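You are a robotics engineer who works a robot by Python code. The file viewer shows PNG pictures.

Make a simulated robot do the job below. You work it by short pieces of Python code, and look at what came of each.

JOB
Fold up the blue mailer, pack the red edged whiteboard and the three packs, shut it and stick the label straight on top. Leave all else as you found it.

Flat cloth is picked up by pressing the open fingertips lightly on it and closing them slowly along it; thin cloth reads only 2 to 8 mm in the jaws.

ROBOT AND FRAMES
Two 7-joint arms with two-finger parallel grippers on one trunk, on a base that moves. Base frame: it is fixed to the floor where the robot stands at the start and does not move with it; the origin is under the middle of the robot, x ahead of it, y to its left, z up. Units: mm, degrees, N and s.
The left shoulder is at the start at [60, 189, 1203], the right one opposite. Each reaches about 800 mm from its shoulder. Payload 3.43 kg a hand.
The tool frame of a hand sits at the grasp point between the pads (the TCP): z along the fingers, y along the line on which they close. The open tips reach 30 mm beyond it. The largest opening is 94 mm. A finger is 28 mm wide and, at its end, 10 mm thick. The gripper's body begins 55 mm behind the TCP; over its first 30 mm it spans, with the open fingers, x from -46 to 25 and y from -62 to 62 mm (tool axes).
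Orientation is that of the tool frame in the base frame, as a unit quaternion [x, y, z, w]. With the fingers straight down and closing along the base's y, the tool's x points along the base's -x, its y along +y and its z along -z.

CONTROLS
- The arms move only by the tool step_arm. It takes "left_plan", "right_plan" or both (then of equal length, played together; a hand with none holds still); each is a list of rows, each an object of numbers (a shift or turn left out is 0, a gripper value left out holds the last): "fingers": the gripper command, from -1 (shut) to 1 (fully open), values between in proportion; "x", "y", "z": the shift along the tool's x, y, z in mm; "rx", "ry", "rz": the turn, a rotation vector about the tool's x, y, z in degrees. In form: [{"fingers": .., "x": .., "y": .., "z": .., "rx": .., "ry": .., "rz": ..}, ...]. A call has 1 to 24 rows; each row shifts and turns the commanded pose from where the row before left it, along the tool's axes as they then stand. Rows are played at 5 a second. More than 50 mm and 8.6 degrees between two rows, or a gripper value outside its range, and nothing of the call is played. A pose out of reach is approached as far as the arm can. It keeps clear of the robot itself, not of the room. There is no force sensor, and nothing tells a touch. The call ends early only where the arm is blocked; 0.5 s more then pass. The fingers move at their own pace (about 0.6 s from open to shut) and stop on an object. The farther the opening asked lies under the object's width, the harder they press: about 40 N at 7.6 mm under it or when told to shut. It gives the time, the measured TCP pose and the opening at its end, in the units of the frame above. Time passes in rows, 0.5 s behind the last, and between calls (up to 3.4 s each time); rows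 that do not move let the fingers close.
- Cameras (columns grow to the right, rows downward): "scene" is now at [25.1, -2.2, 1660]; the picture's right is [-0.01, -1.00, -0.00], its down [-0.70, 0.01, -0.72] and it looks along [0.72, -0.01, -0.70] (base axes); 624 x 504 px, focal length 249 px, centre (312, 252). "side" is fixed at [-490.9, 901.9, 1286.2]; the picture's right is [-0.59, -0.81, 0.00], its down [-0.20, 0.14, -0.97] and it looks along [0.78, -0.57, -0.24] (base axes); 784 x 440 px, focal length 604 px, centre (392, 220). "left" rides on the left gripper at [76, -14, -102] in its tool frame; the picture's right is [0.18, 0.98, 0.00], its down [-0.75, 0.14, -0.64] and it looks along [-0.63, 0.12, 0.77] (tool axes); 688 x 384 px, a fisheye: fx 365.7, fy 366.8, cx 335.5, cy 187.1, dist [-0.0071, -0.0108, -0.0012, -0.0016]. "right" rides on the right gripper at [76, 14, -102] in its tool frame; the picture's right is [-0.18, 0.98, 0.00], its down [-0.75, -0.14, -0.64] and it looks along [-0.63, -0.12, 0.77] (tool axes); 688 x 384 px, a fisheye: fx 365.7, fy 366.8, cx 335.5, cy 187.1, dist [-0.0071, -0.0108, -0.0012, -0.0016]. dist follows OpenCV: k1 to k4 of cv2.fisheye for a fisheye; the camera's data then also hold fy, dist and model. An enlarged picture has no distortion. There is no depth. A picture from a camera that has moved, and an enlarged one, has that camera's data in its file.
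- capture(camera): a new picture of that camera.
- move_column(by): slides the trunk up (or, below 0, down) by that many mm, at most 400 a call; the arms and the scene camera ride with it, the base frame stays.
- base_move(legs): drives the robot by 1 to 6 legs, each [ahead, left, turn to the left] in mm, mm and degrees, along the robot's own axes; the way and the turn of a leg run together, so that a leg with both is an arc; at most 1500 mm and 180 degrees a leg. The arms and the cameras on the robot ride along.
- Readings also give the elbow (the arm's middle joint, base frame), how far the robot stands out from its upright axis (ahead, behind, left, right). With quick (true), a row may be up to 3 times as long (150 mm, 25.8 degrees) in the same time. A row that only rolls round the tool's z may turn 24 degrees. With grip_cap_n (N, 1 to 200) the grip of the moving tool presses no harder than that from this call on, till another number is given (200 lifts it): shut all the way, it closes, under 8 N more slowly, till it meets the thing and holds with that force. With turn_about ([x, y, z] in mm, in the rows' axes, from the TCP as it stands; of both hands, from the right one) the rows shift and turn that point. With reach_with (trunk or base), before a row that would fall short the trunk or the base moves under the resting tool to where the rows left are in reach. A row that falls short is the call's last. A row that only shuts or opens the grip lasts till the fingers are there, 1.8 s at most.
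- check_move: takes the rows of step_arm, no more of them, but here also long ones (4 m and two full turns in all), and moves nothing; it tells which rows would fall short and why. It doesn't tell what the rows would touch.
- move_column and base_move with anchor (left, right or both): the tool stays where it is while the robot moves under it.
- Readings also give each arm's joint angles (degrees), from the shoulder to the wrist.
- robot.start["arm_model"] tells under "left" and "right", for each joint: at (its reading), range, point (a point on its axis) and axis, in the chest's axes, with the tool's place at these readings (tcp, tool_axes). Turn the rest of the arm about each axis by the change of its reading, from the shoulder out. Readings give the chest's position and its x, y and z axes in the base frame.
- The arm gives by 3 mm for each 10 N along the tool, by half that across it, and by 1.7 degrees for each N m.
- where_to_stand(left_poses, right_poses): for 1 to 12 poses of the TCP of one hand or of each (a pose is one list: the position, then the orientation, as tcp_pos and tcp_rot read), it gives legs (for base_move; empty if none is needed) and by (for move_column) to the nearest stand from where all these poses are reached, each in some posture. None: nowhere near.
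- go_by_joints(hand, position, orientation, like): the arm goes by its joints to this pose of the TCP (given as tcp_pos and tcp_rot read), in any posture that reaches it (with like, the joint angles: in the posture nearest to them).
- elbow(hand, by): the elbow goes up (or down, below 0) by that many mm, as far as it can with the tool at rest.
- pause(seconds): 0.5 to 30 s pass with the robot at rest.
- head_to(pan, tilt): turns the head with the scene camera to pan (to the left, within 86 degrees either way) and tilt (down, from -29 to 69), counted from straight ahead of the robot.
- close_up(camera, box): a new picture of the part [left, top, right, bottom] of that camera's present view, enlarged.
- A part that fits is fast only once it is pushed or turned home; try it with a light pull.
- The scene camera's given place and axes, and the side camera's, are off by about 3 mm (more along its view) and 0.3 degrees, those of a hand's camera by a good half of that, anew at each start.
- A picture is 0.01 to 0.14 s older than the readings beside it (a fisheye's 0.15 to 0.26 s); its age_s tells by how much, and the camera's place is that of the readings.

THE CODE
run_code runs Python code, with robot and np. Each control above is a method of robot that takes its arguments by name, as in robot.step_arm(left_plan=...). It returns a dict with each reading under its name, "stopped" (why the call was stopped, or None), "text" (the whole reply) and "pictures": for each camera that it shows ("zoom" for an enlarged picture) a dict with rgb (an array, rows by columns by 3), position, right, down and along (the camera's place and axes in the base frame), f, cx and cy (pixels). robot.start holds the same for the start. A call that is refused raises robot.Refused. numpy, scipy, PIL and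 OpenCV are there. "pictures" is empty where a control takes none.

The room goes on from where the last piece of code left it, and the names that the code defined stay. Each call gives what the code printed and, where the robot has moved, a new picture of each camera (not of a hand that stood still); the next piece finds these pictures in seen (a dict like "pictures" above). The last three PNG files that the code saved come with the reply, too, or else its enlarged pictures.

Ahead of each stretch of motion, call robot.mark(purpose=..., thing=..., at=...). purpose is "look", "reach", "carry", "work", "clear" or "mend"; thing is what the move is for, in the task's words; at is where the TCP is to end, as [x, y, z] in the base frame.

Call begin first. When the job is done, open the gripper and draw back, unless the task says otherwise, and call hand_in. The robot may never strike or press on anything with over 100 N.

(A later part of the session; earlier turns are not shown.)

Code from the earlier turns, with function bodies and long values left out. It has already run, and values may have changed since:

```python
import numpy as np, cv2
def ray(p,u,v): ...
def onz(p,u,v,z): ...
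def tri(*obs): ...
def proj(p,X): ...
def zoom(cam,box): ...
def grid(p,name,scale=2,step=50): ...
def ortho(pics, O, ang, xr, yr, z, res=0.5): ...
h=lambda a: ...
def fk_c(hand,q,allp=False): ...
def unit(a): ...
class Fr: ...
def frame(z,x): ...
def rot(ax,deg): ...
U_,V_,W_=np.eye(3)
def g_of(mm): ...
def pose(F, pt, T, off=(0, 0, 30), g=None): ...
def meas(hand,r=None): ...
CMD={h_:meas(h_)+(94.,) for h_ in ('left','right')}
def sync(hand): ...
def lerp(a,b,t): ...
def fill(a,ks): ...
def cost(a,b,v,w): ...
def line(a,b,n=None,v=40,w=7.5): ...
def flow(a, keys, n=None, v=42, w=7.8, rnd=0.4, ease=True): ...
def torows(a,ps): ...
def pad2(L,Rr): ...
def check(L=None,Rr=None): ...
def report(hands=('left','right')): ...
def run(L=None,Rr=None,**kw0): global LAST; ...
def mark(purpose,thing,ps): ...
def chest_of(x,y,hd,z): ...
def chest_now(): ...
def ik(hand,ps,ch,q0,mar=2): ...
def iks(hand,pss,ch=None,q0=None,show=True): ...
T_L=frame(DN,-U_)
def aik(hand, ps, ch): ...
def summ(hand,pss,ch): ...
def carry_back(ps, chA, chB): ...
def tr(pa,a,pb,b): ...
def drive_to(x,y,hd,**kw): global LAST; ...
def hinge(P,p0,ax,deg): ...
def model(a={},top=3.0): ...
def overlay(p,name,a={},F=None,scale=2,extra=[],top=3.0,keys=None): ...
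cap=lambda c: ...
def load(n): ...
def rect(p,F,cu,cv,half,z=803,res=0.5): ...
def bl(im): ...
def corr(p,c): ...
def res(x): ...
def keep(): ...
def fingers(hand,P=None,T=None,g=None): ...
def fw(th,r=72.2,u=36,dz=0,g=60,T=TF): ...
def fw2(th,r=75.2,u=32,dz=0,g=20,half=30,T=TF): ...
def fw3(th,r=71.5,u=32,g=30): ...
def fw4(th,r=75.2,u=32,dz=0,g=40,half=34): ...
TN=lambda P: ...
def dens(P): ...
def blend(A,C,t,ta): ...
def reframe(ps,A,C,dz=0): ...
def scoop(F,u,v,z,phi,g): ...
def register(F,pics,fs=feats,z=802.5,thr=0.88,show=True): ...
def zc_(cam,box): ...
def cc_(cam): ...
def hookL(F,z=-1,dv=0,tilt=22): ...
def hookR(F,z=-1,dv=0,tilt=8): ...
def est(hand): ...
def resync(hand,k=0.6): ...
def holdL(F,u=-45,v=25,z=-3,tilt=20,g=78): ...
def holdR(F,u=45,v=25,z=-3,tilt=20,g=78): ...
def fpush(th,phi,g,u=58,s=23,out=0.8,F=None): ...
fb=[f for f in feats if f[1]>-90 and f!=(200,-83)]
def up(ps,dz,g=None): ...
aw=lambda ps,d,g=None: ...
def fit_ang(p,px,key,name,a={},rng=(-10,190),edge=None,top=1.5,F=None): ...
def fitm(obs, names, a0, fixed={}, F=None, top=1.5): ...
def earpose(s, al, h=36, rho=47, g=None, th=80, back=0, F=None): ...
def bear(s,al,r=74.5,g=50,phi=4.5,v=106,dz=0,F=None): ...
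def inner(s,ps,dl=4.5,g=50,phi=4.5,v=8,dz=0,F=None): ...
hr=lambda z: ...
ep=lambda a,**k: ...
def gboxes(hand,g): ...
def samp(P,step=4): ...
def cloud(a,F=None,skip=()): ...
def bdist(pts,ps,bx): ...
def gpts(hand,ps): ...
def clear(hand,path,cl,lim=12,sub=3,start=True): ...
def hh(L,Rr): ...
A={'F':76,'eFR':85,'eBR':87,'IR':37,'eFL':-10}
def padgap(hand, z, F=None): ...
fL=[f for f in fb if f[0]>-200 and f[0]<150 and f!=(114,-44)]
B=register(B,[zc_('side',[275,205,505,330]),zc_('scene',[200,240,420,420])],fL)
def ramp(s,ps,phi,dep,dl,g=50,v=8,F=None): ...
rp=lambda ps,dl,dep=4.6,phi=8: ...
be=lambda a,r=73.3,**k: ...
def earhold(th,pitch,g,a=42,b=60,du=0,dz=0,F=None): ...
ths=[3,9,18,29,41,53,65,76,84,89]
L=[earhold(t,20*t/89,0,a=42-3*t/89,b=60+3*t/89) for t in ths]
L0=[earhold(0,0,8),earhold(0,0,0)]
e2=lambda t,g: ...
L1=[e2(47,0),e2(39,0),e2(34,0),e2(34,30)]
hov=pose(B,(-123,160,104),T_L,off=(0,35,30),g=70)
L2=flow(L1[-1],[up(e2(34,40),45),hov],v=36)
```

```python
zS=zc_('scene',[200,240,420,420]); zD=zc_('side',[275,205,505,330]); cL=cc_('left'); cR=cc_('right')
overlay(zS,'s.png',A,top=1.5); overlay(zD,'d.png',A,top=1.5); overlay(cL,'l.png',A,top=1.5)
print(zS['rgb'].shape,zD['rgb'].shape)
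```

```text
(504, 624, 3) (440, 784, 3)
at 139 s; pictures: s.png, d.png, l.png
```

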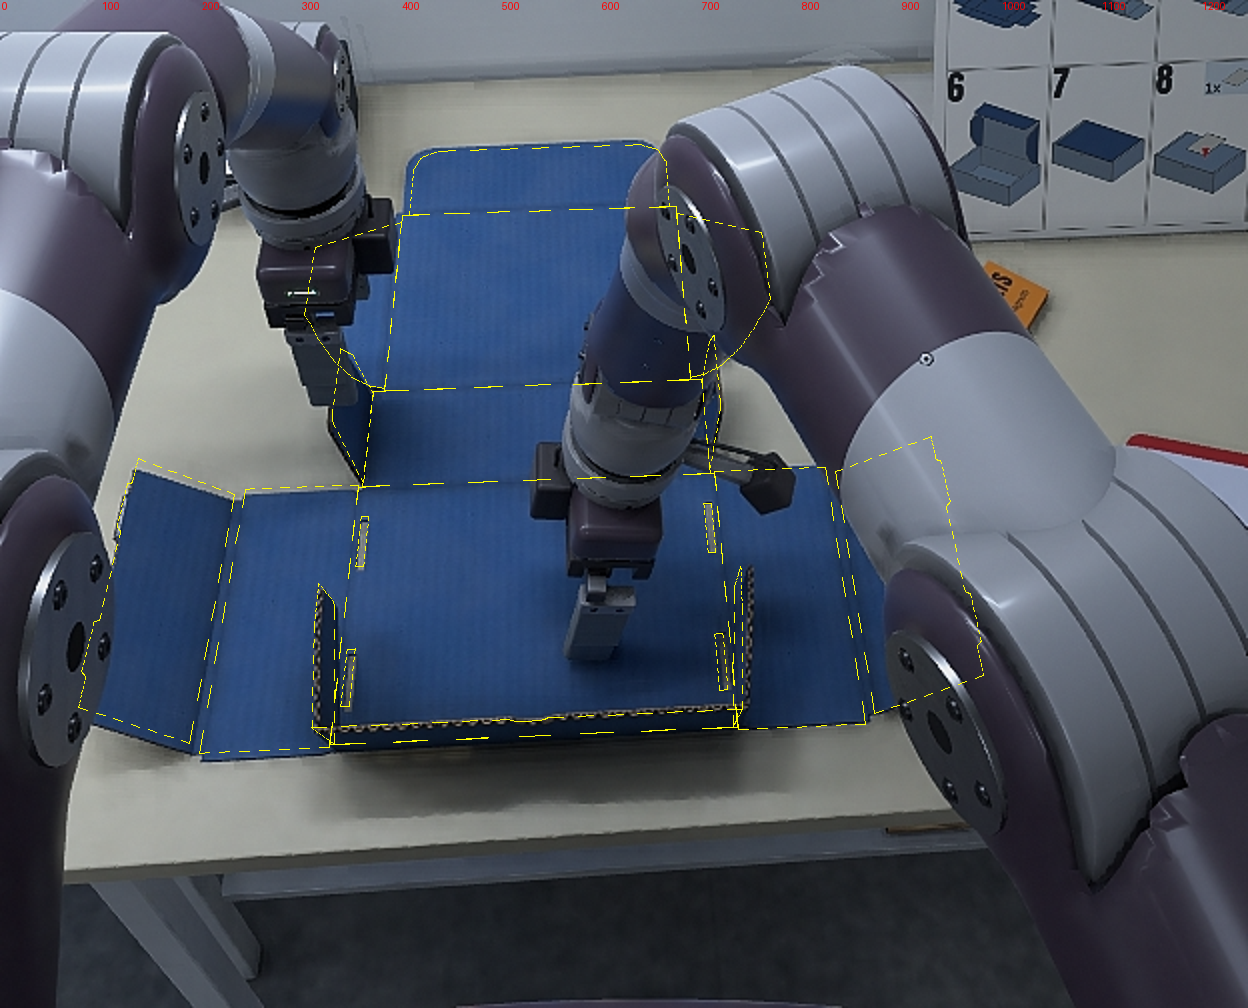

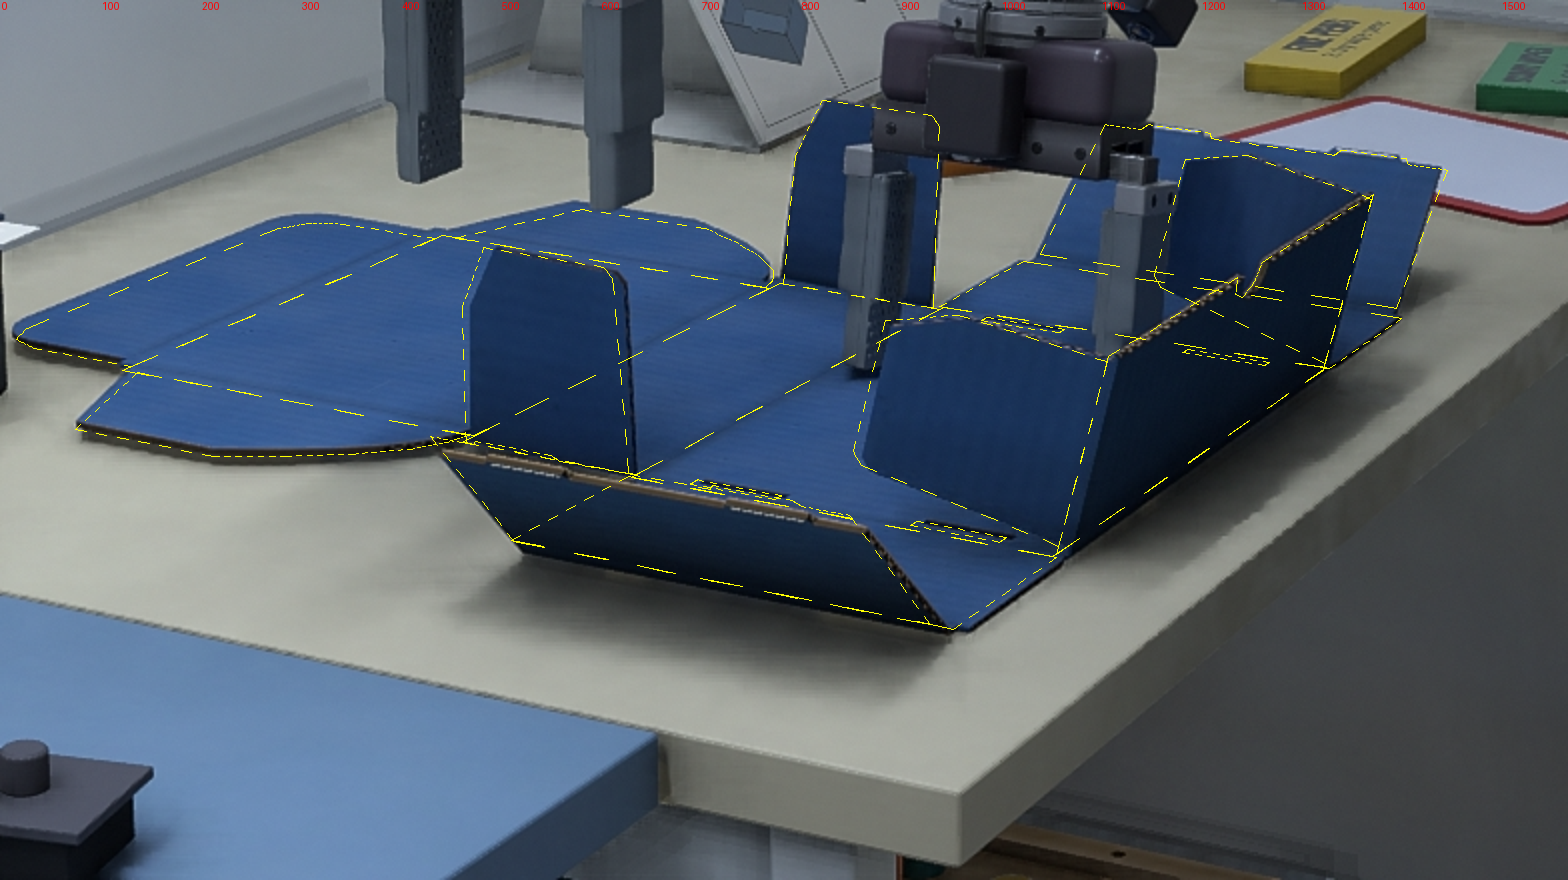

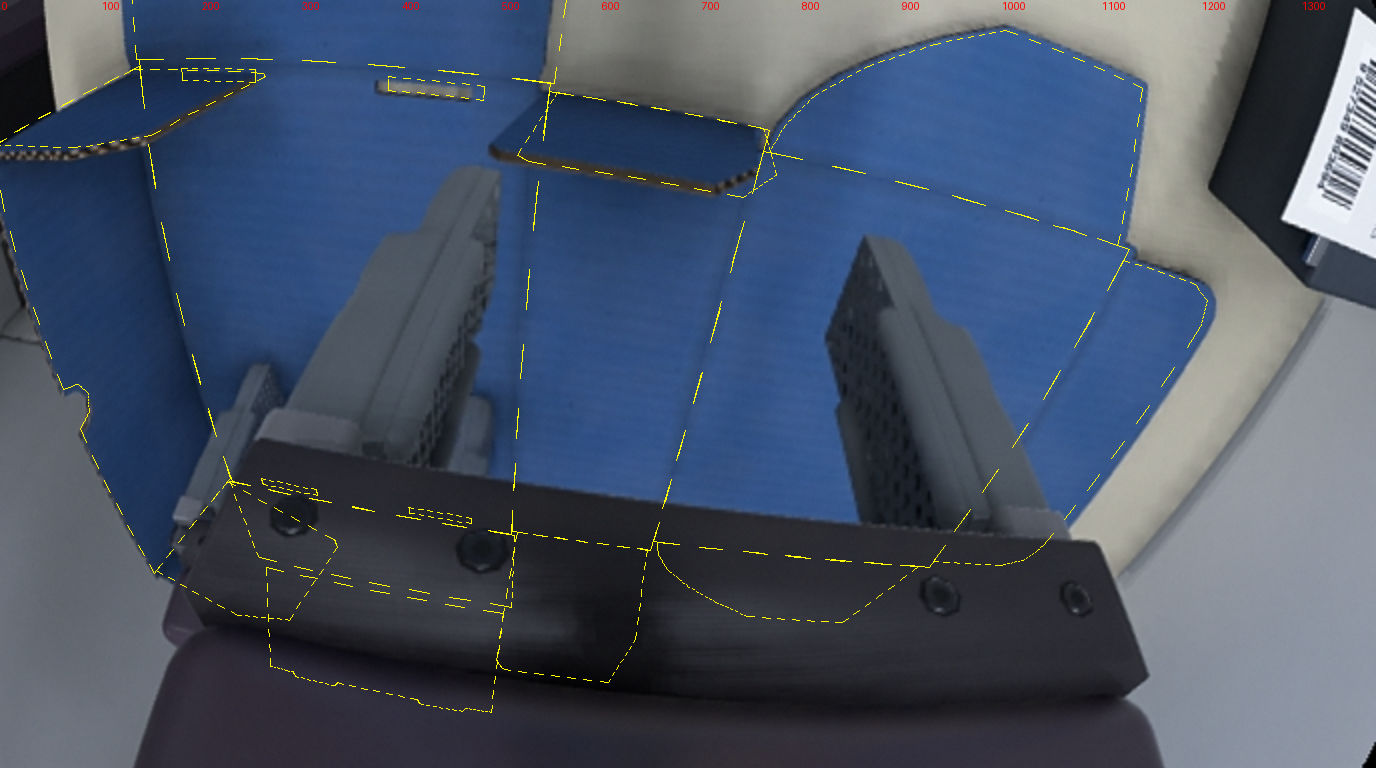

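```python
print(fb,fL)
fs=[(114,44),(114,-44),(-114,44),(-114,-44),(-175,291),(98,384),(-98,384),(-109,318),(-200,83),(200,83),(200,-83)]
Bn=register(B,[zS,cL,cR],fs,thr=0.8)
print(Bn.O,Bn.ang)
overlay(zS,'s.png',A,F=Bn,top=1.5); overlay(cR,'r.png',A,F=Bn,top=1.5); overlay(cL,'l.png',A,F=Bn,top=1.5)
```

```text
[(114, 44), (114, -44), (-114, 44), (-114, -44), (276, 78), (276, -78), (-276, 78), (-276, -78), (190, 145), (-190, 145), (175, 291), (-175, 291), (98, 384), (-98, 384), (109, 318), (-109, 318), (200, 83), (-200, 83), (-200, -83), (125, 160), (-125, 160)] [(114, 44), (-114, 44), (-114, -44), (-190, 145), (-175, 291), (98, 384), (-98, 384), (109, 318), (-109, 318), (125, 160), (-125, 160)]
shift [1.49 4.2  1.01] [(np.float64(0.0), 4, array([0.6, 2.5])), (np.float64(1.0), 4, array([-2.3,  0.4])), (np.float64(2.0), 2, array([ 4.8, -2.1]))]
[647.57 -16.6  800.  ] 25.220770369878245
at 139 s; pictures: s.png, r.png, l.png
```

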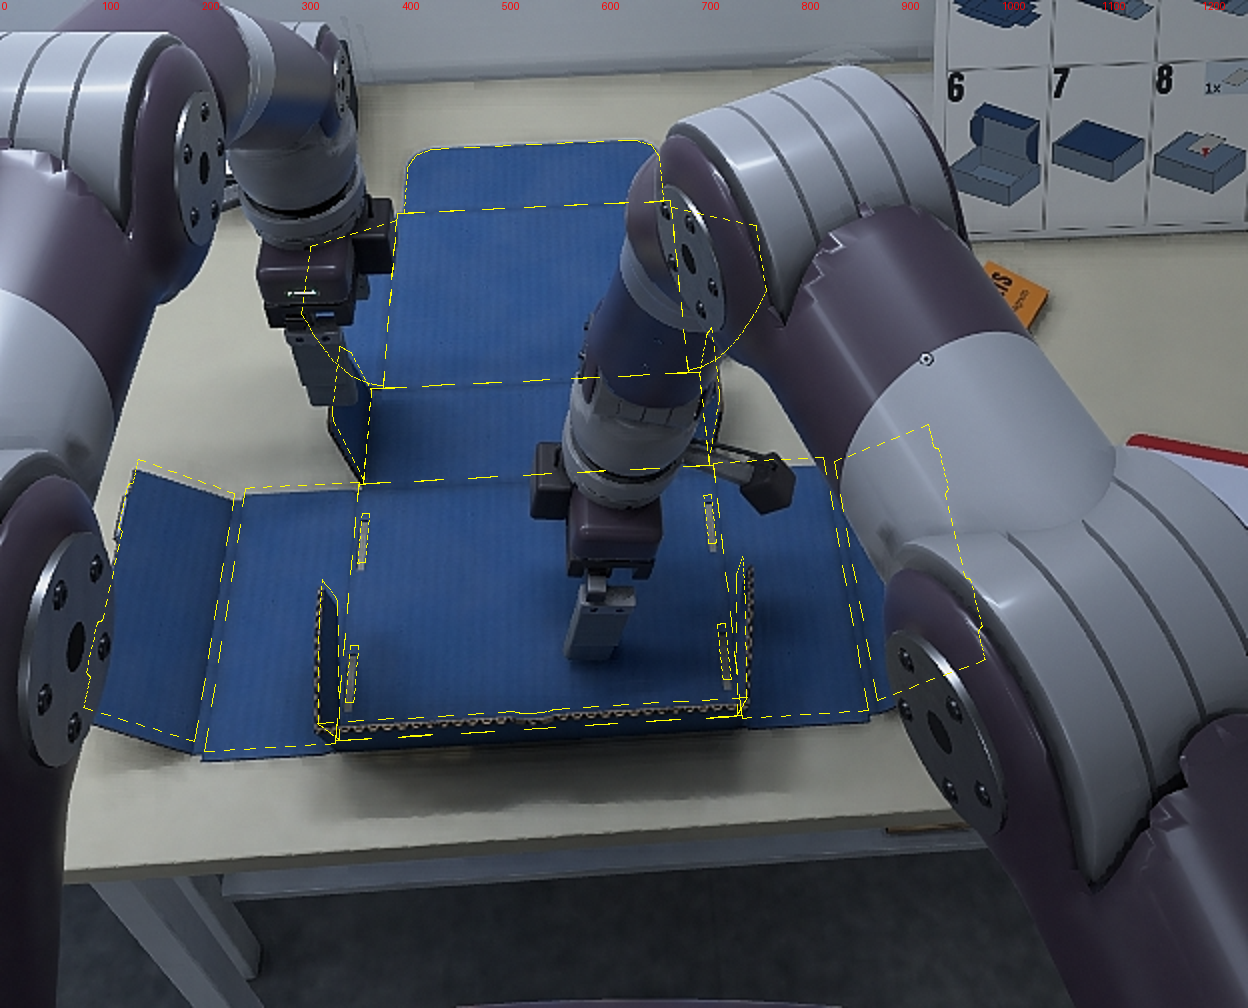

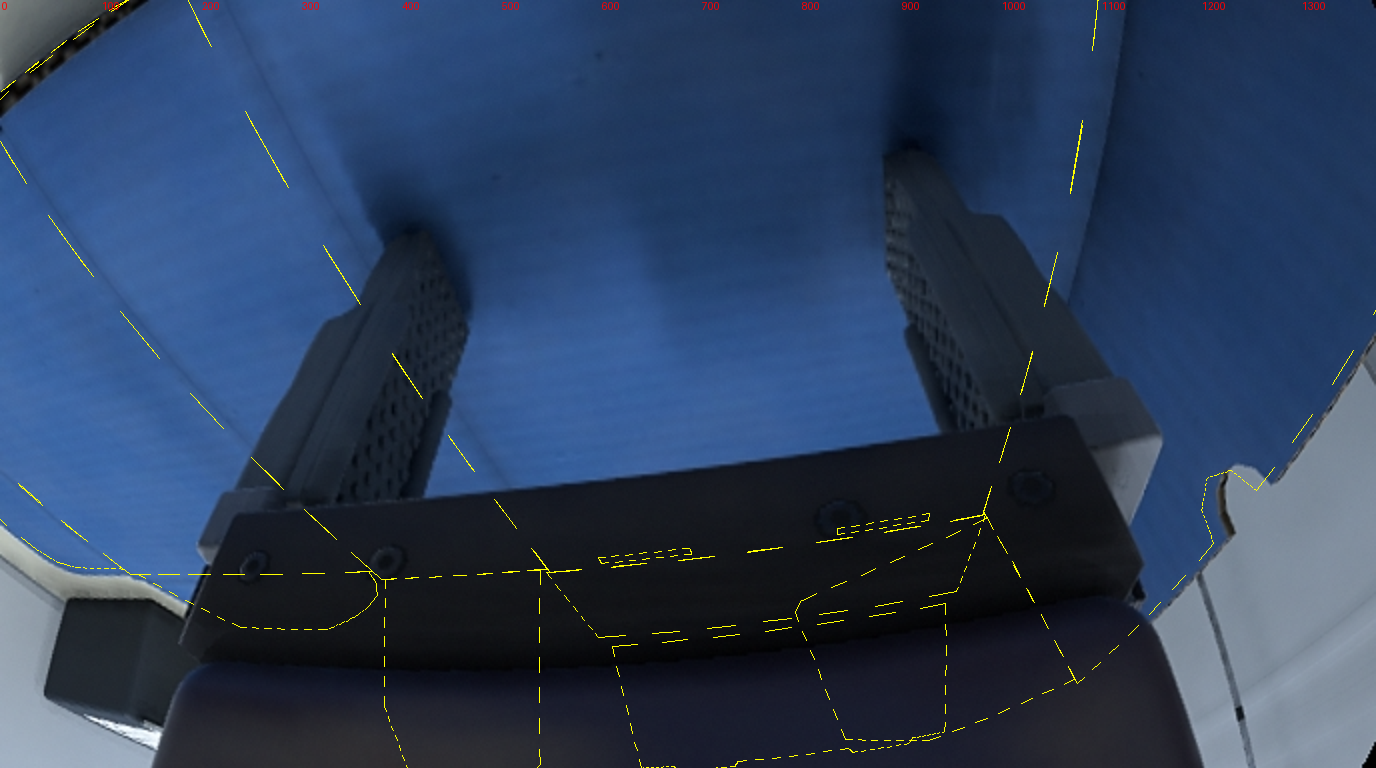

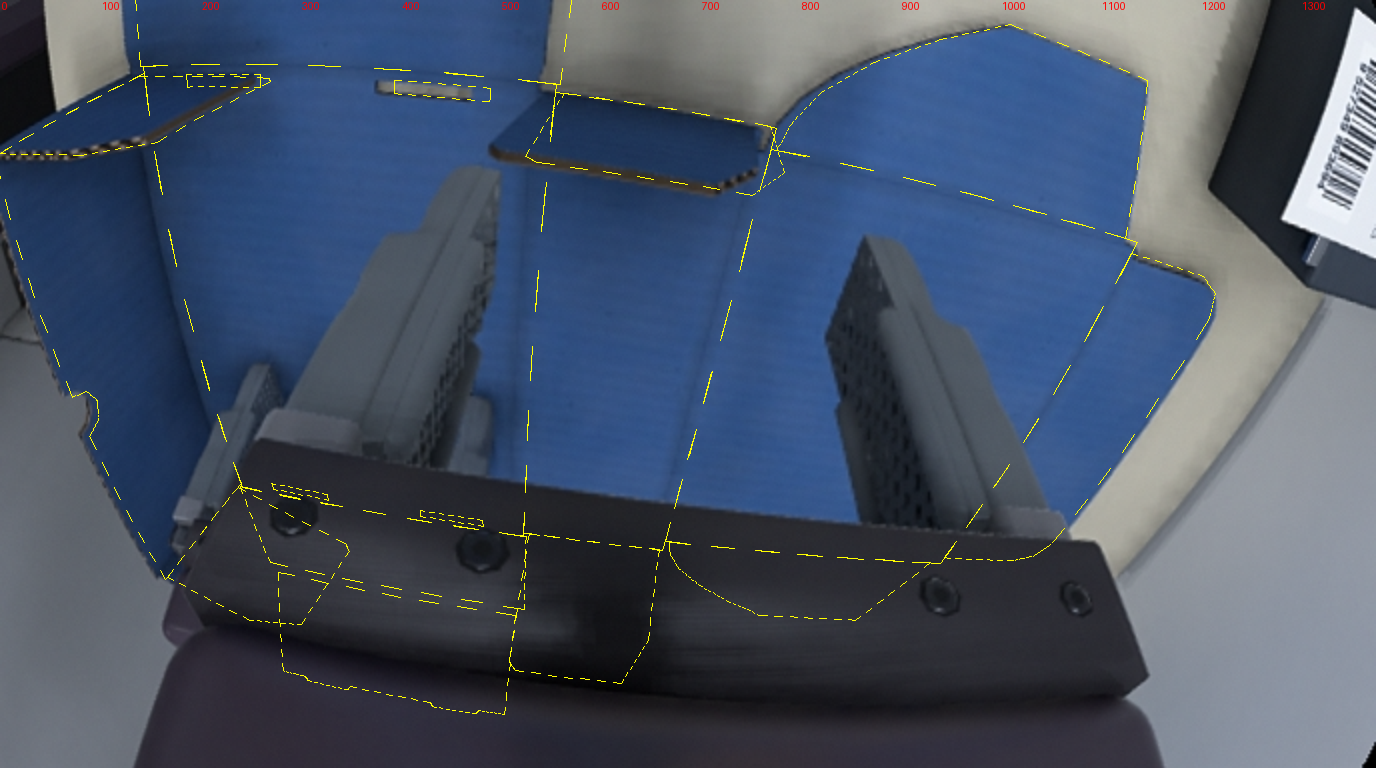

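```python
B_old=B
Bn=Fr(B.p(-0.4,-1.6,0),B.ang+0.65)
z1=zc_('scene',[235,310,345,385]); 
overlay(z1,'s.png',A,F=Bn,top=2.5)
A2=dict(A,B=3.0,eBL=85)
overlay(cL,'l.png',A2,F=Bn,top=2.5)
z2=zc_('side',[275,225,395,293])
overlay(z2,'d.png',A2,F=Bn,top=1.5)
```

```text
at 139 s; pictures: s.png, l.png, d.png
```

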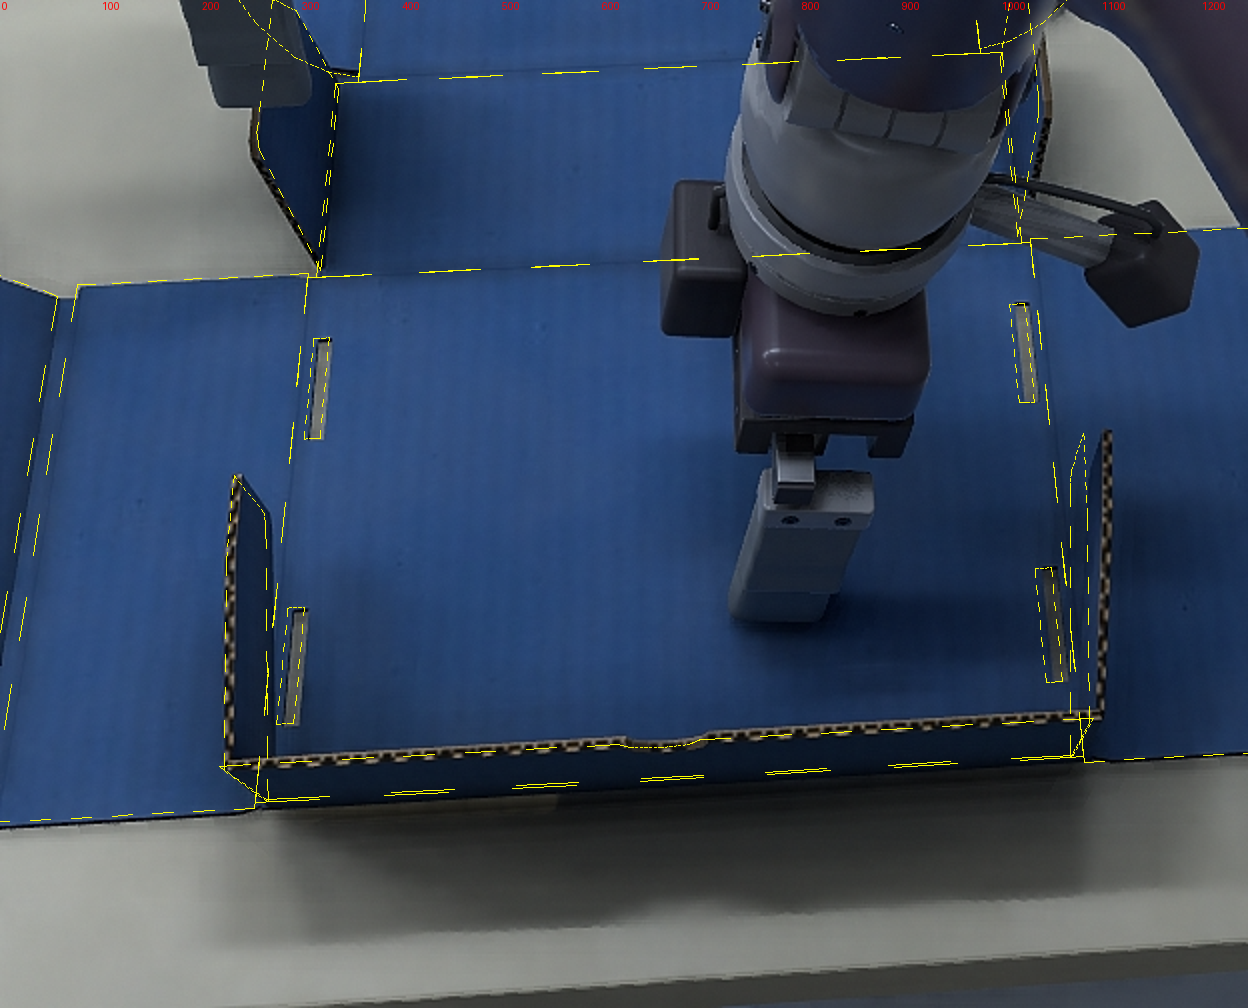

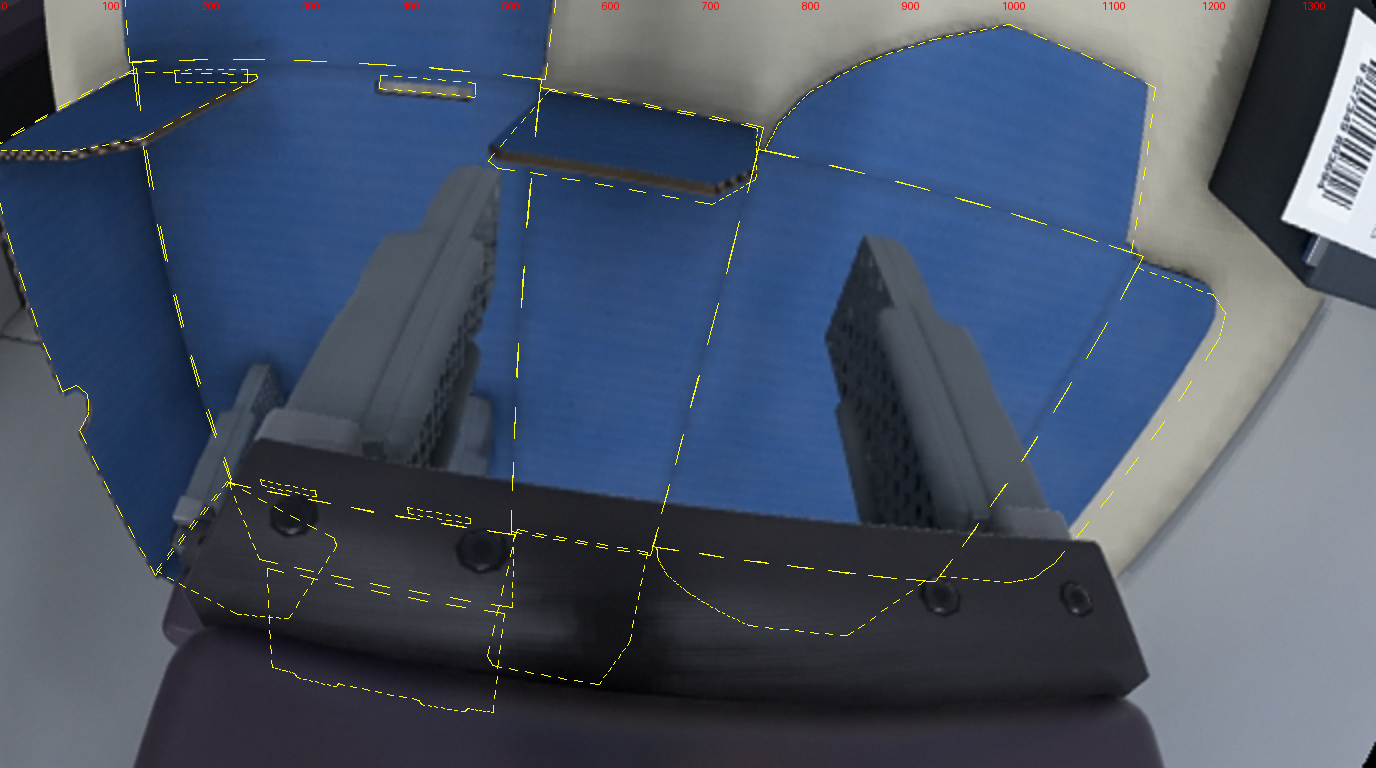

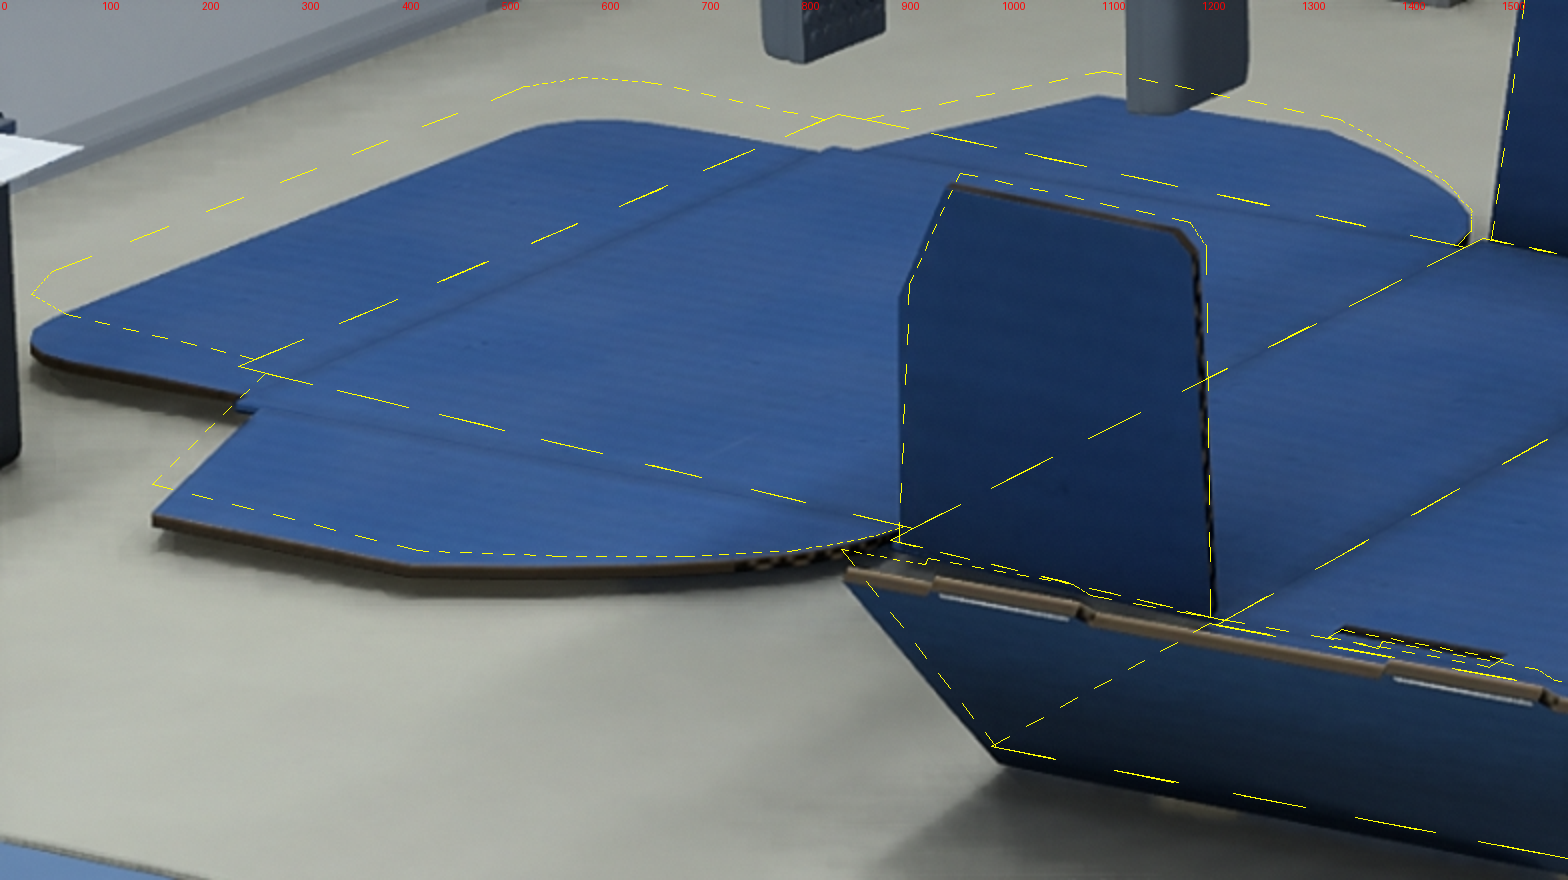

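```python
B=Fr(Bn.p(0.6,0,0),Bn.ang)
A.update(eBL=83,eBR=84,eFR=83,IL=42,B=0.7)
def earpush(th,g,pitch,a=69.5,b=48,u=-122.8,dz=0,dv=0):
    t=np.radians(th)
    return pose(B,(u,83.5+a*np.cos(t)-b*np.sin(t)+dv,1.5+a*np.sin(t)+b*np.cos(t)+dz),rot(U_,-pitch)@T_L,off=(0,g/2,30),g=g)
def tips(ps,F=None):
    F=F or B;P,T,g=ps
    return [F.inv(P+T@np.array([0,s*g/2,30])).round(1) for s in (1,-1)]
print('now',tips(CMD['left']),tips(meas('left')) if len(meas('left'))==3 else meas('left'))
Lp=flow(CMD['left'],[earpush(0,94,2,dv=7,dz=14),earpush(0,94,2,dv=1.0)],n=4)
for th,p in [(5,2),(13,2.5),(22,3),(32,3.5),(42,4),(52,4),(62,4),(71,4),(78,4)]: Lp.append(earpush(th,94,p))
Lp+=[earpush(81,91,1.2),earpush(85,78,0.4),earpush(89,66,0.2),earpush(91,60,0.2,dz=-3),earpush(91,60,0.2,dz=-7.5)]
for p in Lp: print(tips(p),p[2])
print(check(Lp,None)[:300]); 
summ('left',Lp[::3],chest_now())
clear('right',[CMD['right']],cloud(dict(A,B=90,F=90),skip=('base',)),lim=30)
clear('left',Lp[-1:],cloud(dict(A,B=90,F=90),skip=('base',)),lim=30,start=False)
print(hh(Lp,[CMD['right']]*len(Lp)))
```

```text
now [array([-121. ,  162.7,  103.8]), array([-121.8,   92.7,  103.9])] (array([706.1, 145.4, 934. ]), array([[-0.41,  0.91, -0.  ],
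       [ 0.91,  0.41, -0.  ],
       [-0.  , -0.  , -1.  ]]))
[array([-121.4,  162. ,   93.8]), array([-122.1,   86. ,   94.5])] 76.03117038420196
[array([-122.2,  160.8,   75.3]), array([-122.5,   73.8,   77.5])] 86.99693471911462
[array([-122.8,  157.3,   57.3]), array([-122.8,   63.4,   60.5])] 94.0
[array([-122.8,  154. ,   49.5]), array([-122.8,   60.1,   52.8])] 94.0
[array([-122.8,  148.6,   55.4]), array([-122.8,   54.6,   58.7])] 94
[array([-122.8,  140.4,   63.9]), array([-122.8,   46.5,   68. ])] 94
[array([-122.8,  130. ,   72. ]), array([-122.8,   36.1,   77. ])] 94
[array([-122.8,  117. ,   79. ]), array([-122.8,   23.2,   84.8])] 94
[array([-122.8,  103. ,   83.7]), array([-122.8,    9.3,   90.2])] 94
[array([-122.8,   88.5,   85.8]), array([-122.8,   -5.3,   92.4])] 94
[array([-122.8,   73.7,   85.4]), array([-122.8,  -20. ,   92. ])] 94
[array([-122.8,   60.7,   82.8]), array([-122.8,  -33. ,   89.4])] 94
[array([-122.8,   51. ,   79.5]), array([-122.8,  -42.8,   86. ])] 94
[array([-122.8,   47. ,   77.7]), array([-122.8,  -44. ,   79.6])] 91
[array([-122.8,   41.7,   74.9]), array([-122.8,  -36.3,   75.5])] 78
[array([-122.8,   36.7,   71.8]), array([-122.8,  -29.3,   72.1])] 66
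[array([-122.8,   34.3,   67.2]), array([-122.8,  -25.7,   67.4])] 60
[array([-122.8,   34.3,   62.7]), array([-122.8,  -25.7,   62.9])] 60
CHECK: every row is in reach
every row is in reach
  left (9, array([ -0.,  42.,  56.,  31.,  -0.,  53., -87.]), array([ -0.,  70., -16.,  87.,  -0.,  39., -87.]))
  left (9, array([ -0.,  45.,  63.,  22.,  -0.,  52., -87.]), array([ -0.,  62.,  12.,  72.,  -0.,  36., -87.]))
  left (12, array([ -0.,  35.,  72.,  24.,   0.,  53., -87.]), array([ -0.,  70., -18.,  97.,   0.,  33., -87.]))
  left (12, array([ -1.,  21.,  84.,  27.,   0.,  52., -87.]), array([ -1.,  48.,  15.,  91.,   0.,  30., -87.]))
  left (14, array([ -1.,  11.,  94.,  32.,   0.,  48., -86.]), array([ -1.,  48.,  11., 103.,   0.,  22., -87.]))
  left (13, array([ -1.,  10.,  90.,  42.,  -0.,  38., -86.]), array([ -1.,  48.,  11., 107.,  -0.,  14., -86.]))
right near: {('tip-', 'B'): (9.7, 0), ('fin-', 'B'): (4.7, 0), ('body', 'B'): (5.2, 0), ('fin-', 'Lid'): (4.8, 0), ('body', 'Lid'): (4.7, 0), ('wrist', 'Lid'): (24.6, 0), ('wrist', 'T'): (24.8, 0), ('body', 'fR'): (29.3, 0), ('wrist', 'fR'): (25.7, 0)}
left near: {}
hand-hand min 86 at 17
None
at 139 s; pictures: scene, side
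```

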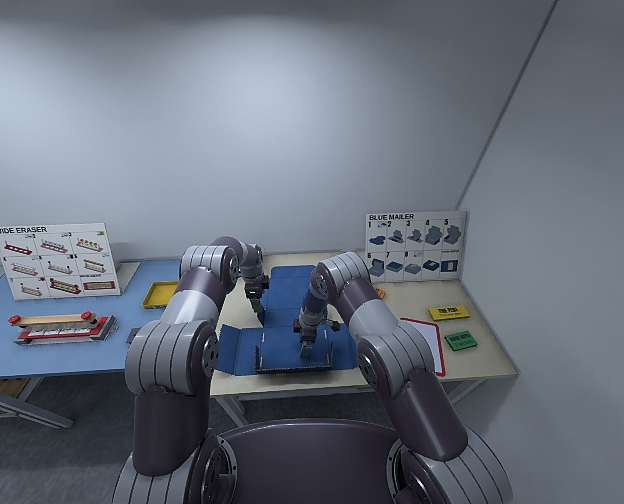

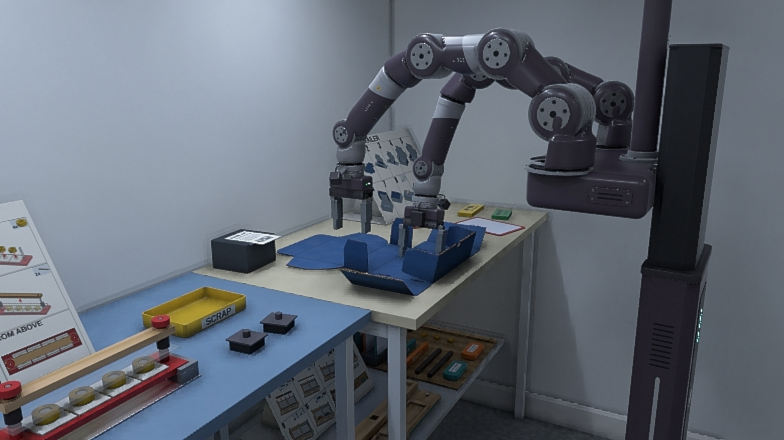

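```python
mark('work','blue mailer: raise the back wall by its ear and hold both walls upright',Lp[-1])
run(Lp,None)
print(tips((*meas('left'),60)))
A.update(B=90,F=90)
zS=zc_('scene',[200,240,420,420]); zD=zc_('side',[275,150,505,330]); cL=cc_('left')
overlay(zS,'s.png',A,top=1.5); overlay(zD,'d.png',A,top=1.5); overlay(cL,'l.png',A,top=1.5)
```

```text
left tip(box) [-123.42    3.32   76.71] err [-0.35 -1.62 13.94] rot err [1.23 0.52 0.46] grip 57.9 q [-1.2, 27.5, 48.8, 82.2, -1.2, 20.8, -84.4]
right tip(box) [29.94 15.4   5.03] err [-0.98  0.22  8.3 ] rot err [ 0.03 -0.29  0.28] grip 93.8 q [-24.6, 67.9, 4.3, 88.4, 30.8, 18.1, -97.2]
t 143.2 chest [261.9, -236.5, 1202.8]
[array([-123.7,   33.3,   77.2]), array([-123.2,  -26.7,   76.2])]
at 143 s; pictures: scene, left, side, s.png, d.png, l.png
```

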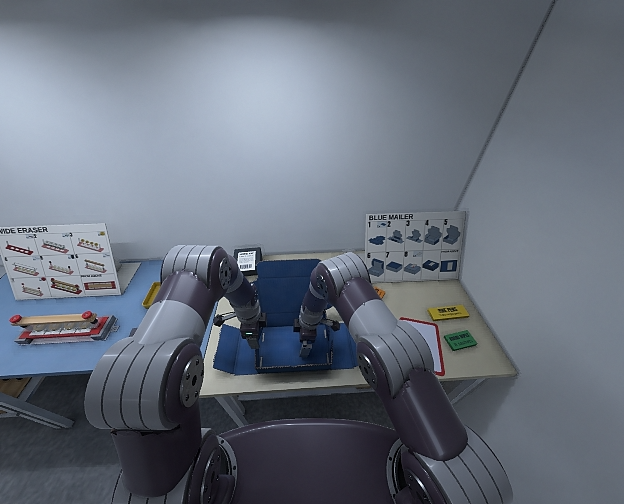

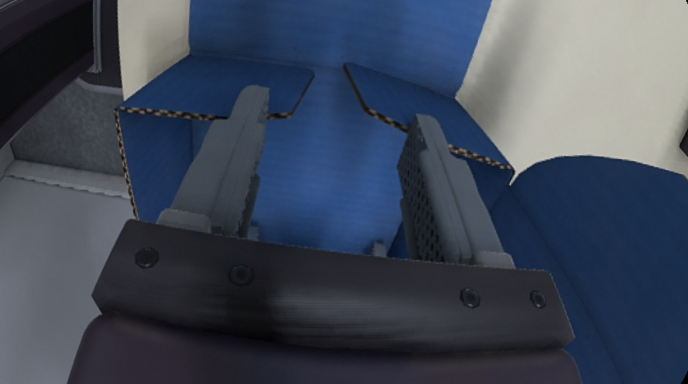

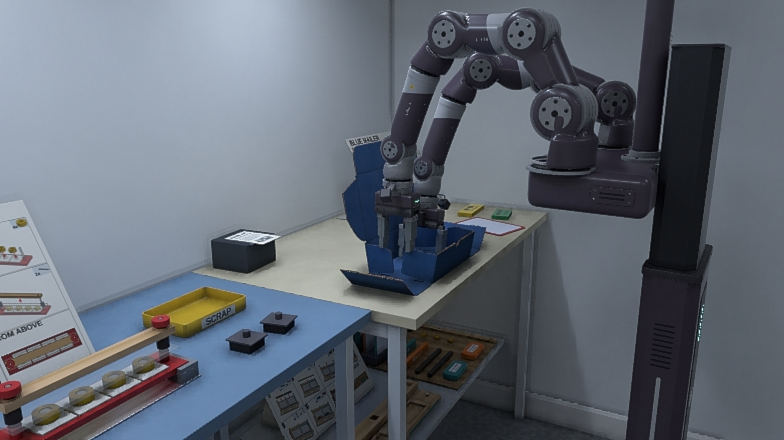

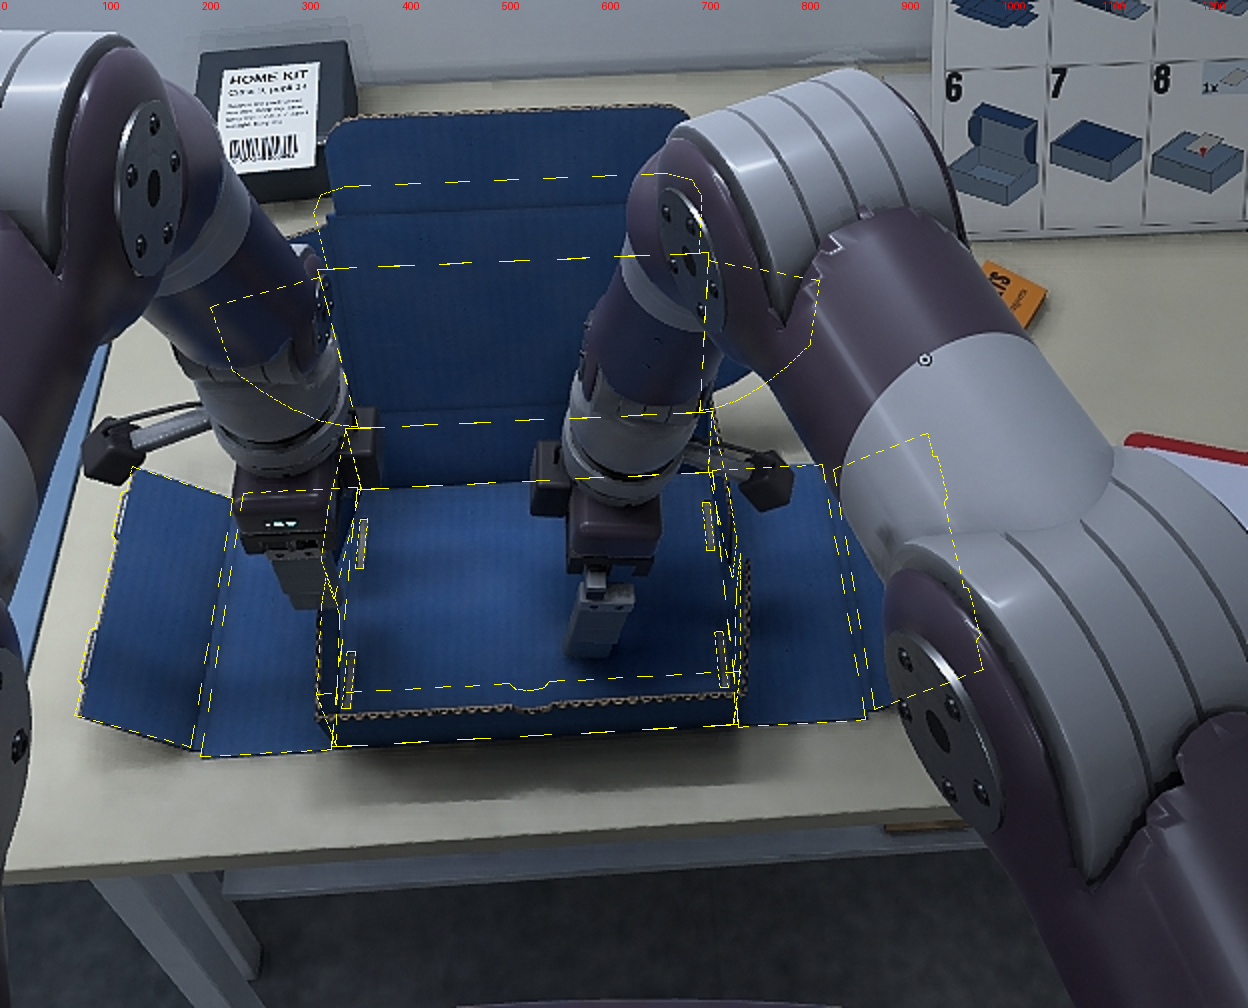

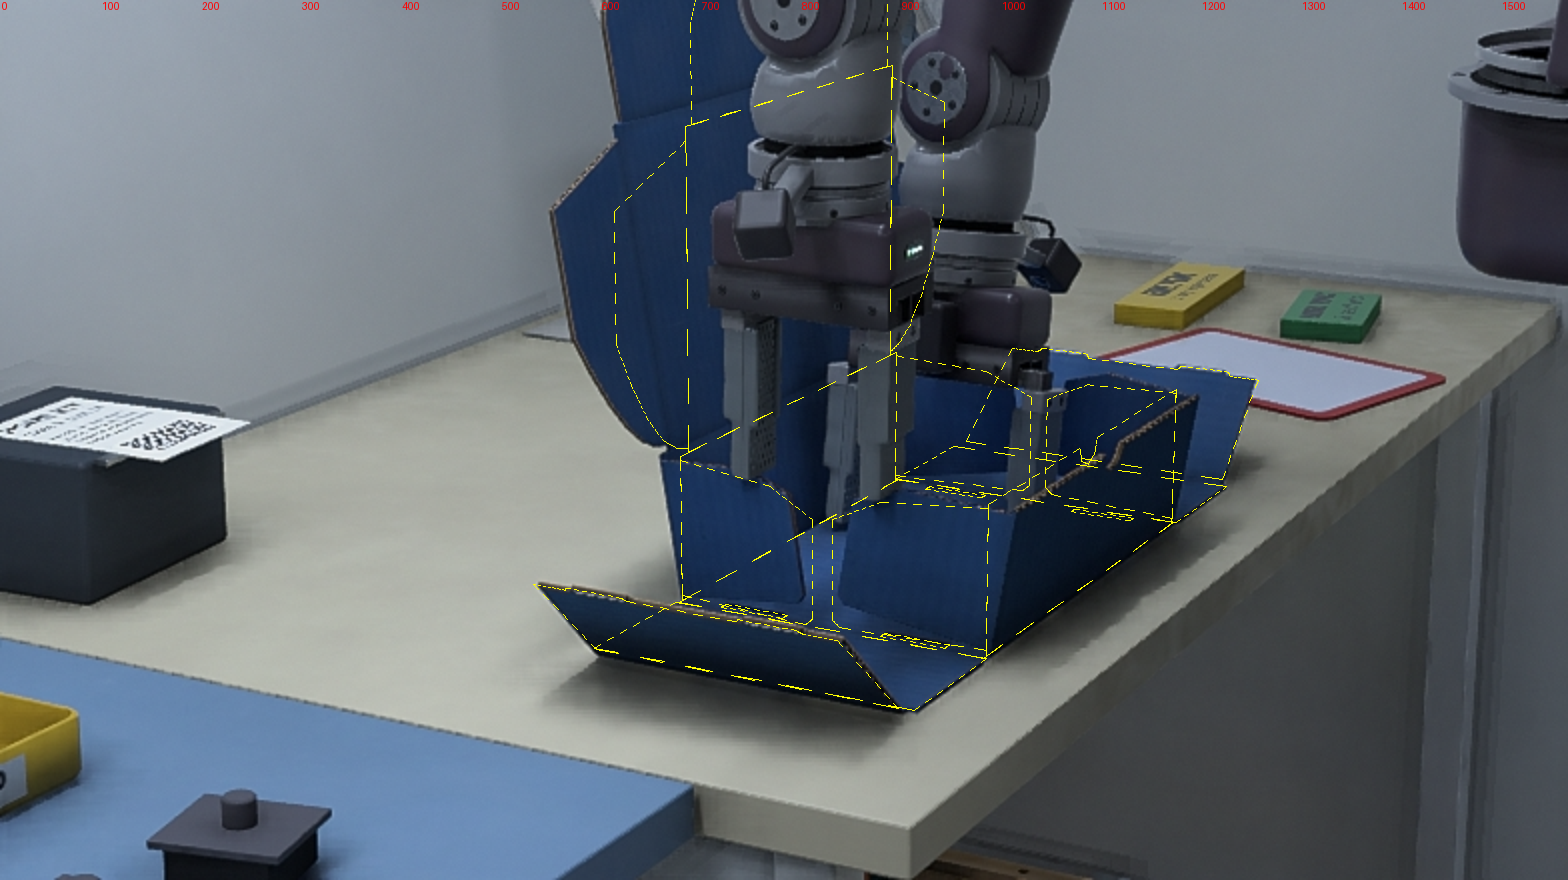

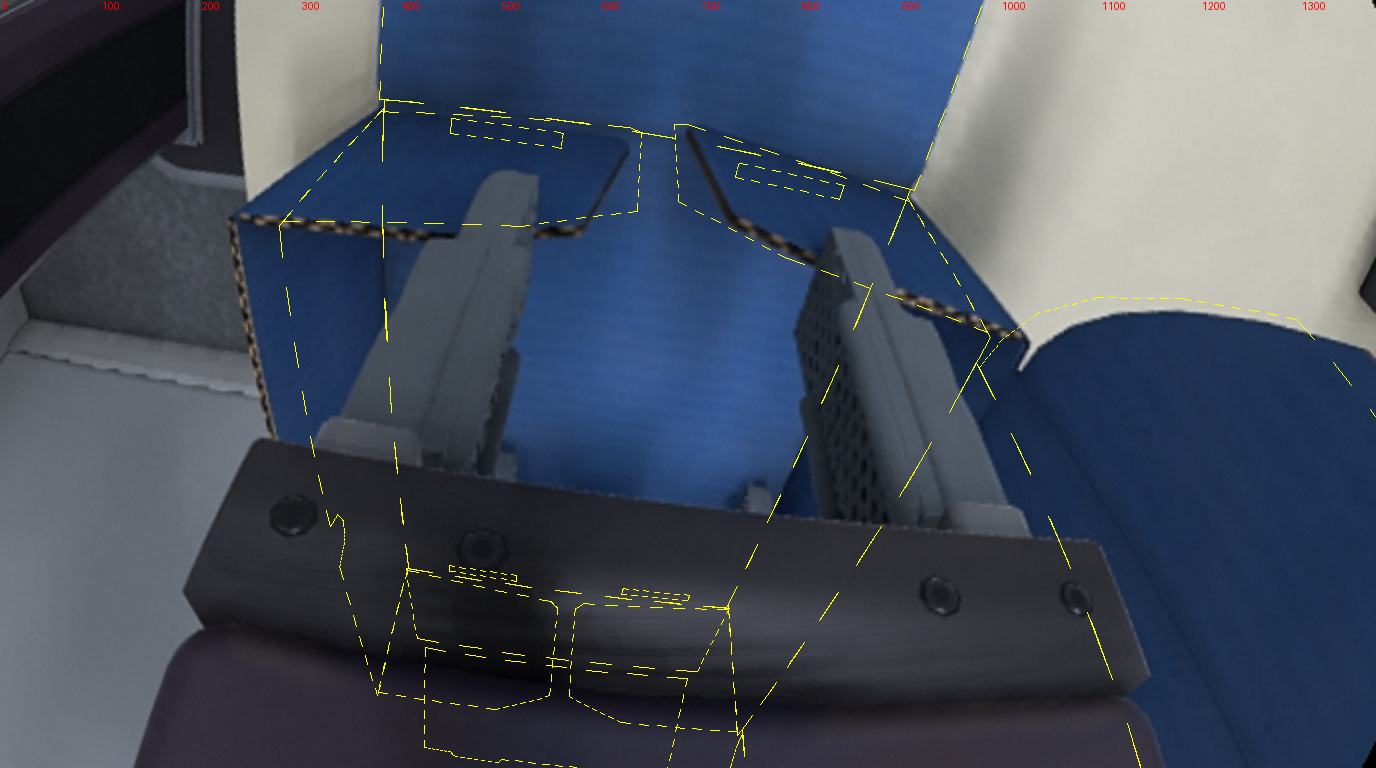

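```python
r=fitm([(cL,(1024,337),'eBL',5),(cL,(732,218),'eBL',3),(cL,(236,216),'eFL',5),(cL,(584,233),'eFL',3),(zD,(662,461),'B',3),(zD,(1010,512),'F',7),(zD,(1197,396),'F',2)],['B','F','eBL','eFL'],[82,81,84,86],fixed=A)
A.update(r)
m=model(A,1.5);print(m['eBL'].round(1));print(m['eFL'].round(1))
overlay(cL,'l.png',A,top=1.5,extra=fingers('left'))
z2=zc_('side',[360,215,440,275]); overlay(z2,'d.png',A,top=1.5,keys=['eBL','eFL'])
```

```text
{'B': np.float64(81.0), 'F': np.float64(83.0), 'eBL': np.float64(80.1), 'eFL': np.float64(87.8)} [ -0.7   0.4   0.1   0.    7.5   0.4   8.6   1.1  -0.8  -3.1  43.4 -30.   -2.4  -1.7]
[[-117.5   84.     4.5]
 [-130.5   10.5   16.1]
 [-131.2    7.2   20.2]
 [-131.2   15.1   70. ]
 [-126.9   41.3   78. ]
 [-117.5   94.9   73.6]]
[[-117.5  -83.9    4.5]
 [-120.4   -9.    13.6]
 [-120.5   -5.4   17.6]
 [-120.5  -11.6   67.7]
 [-119.6  -37.8   76.6]
 [-117.5  -92.4   74. ]]
at 143 s; pictures: l.png, d.png
```

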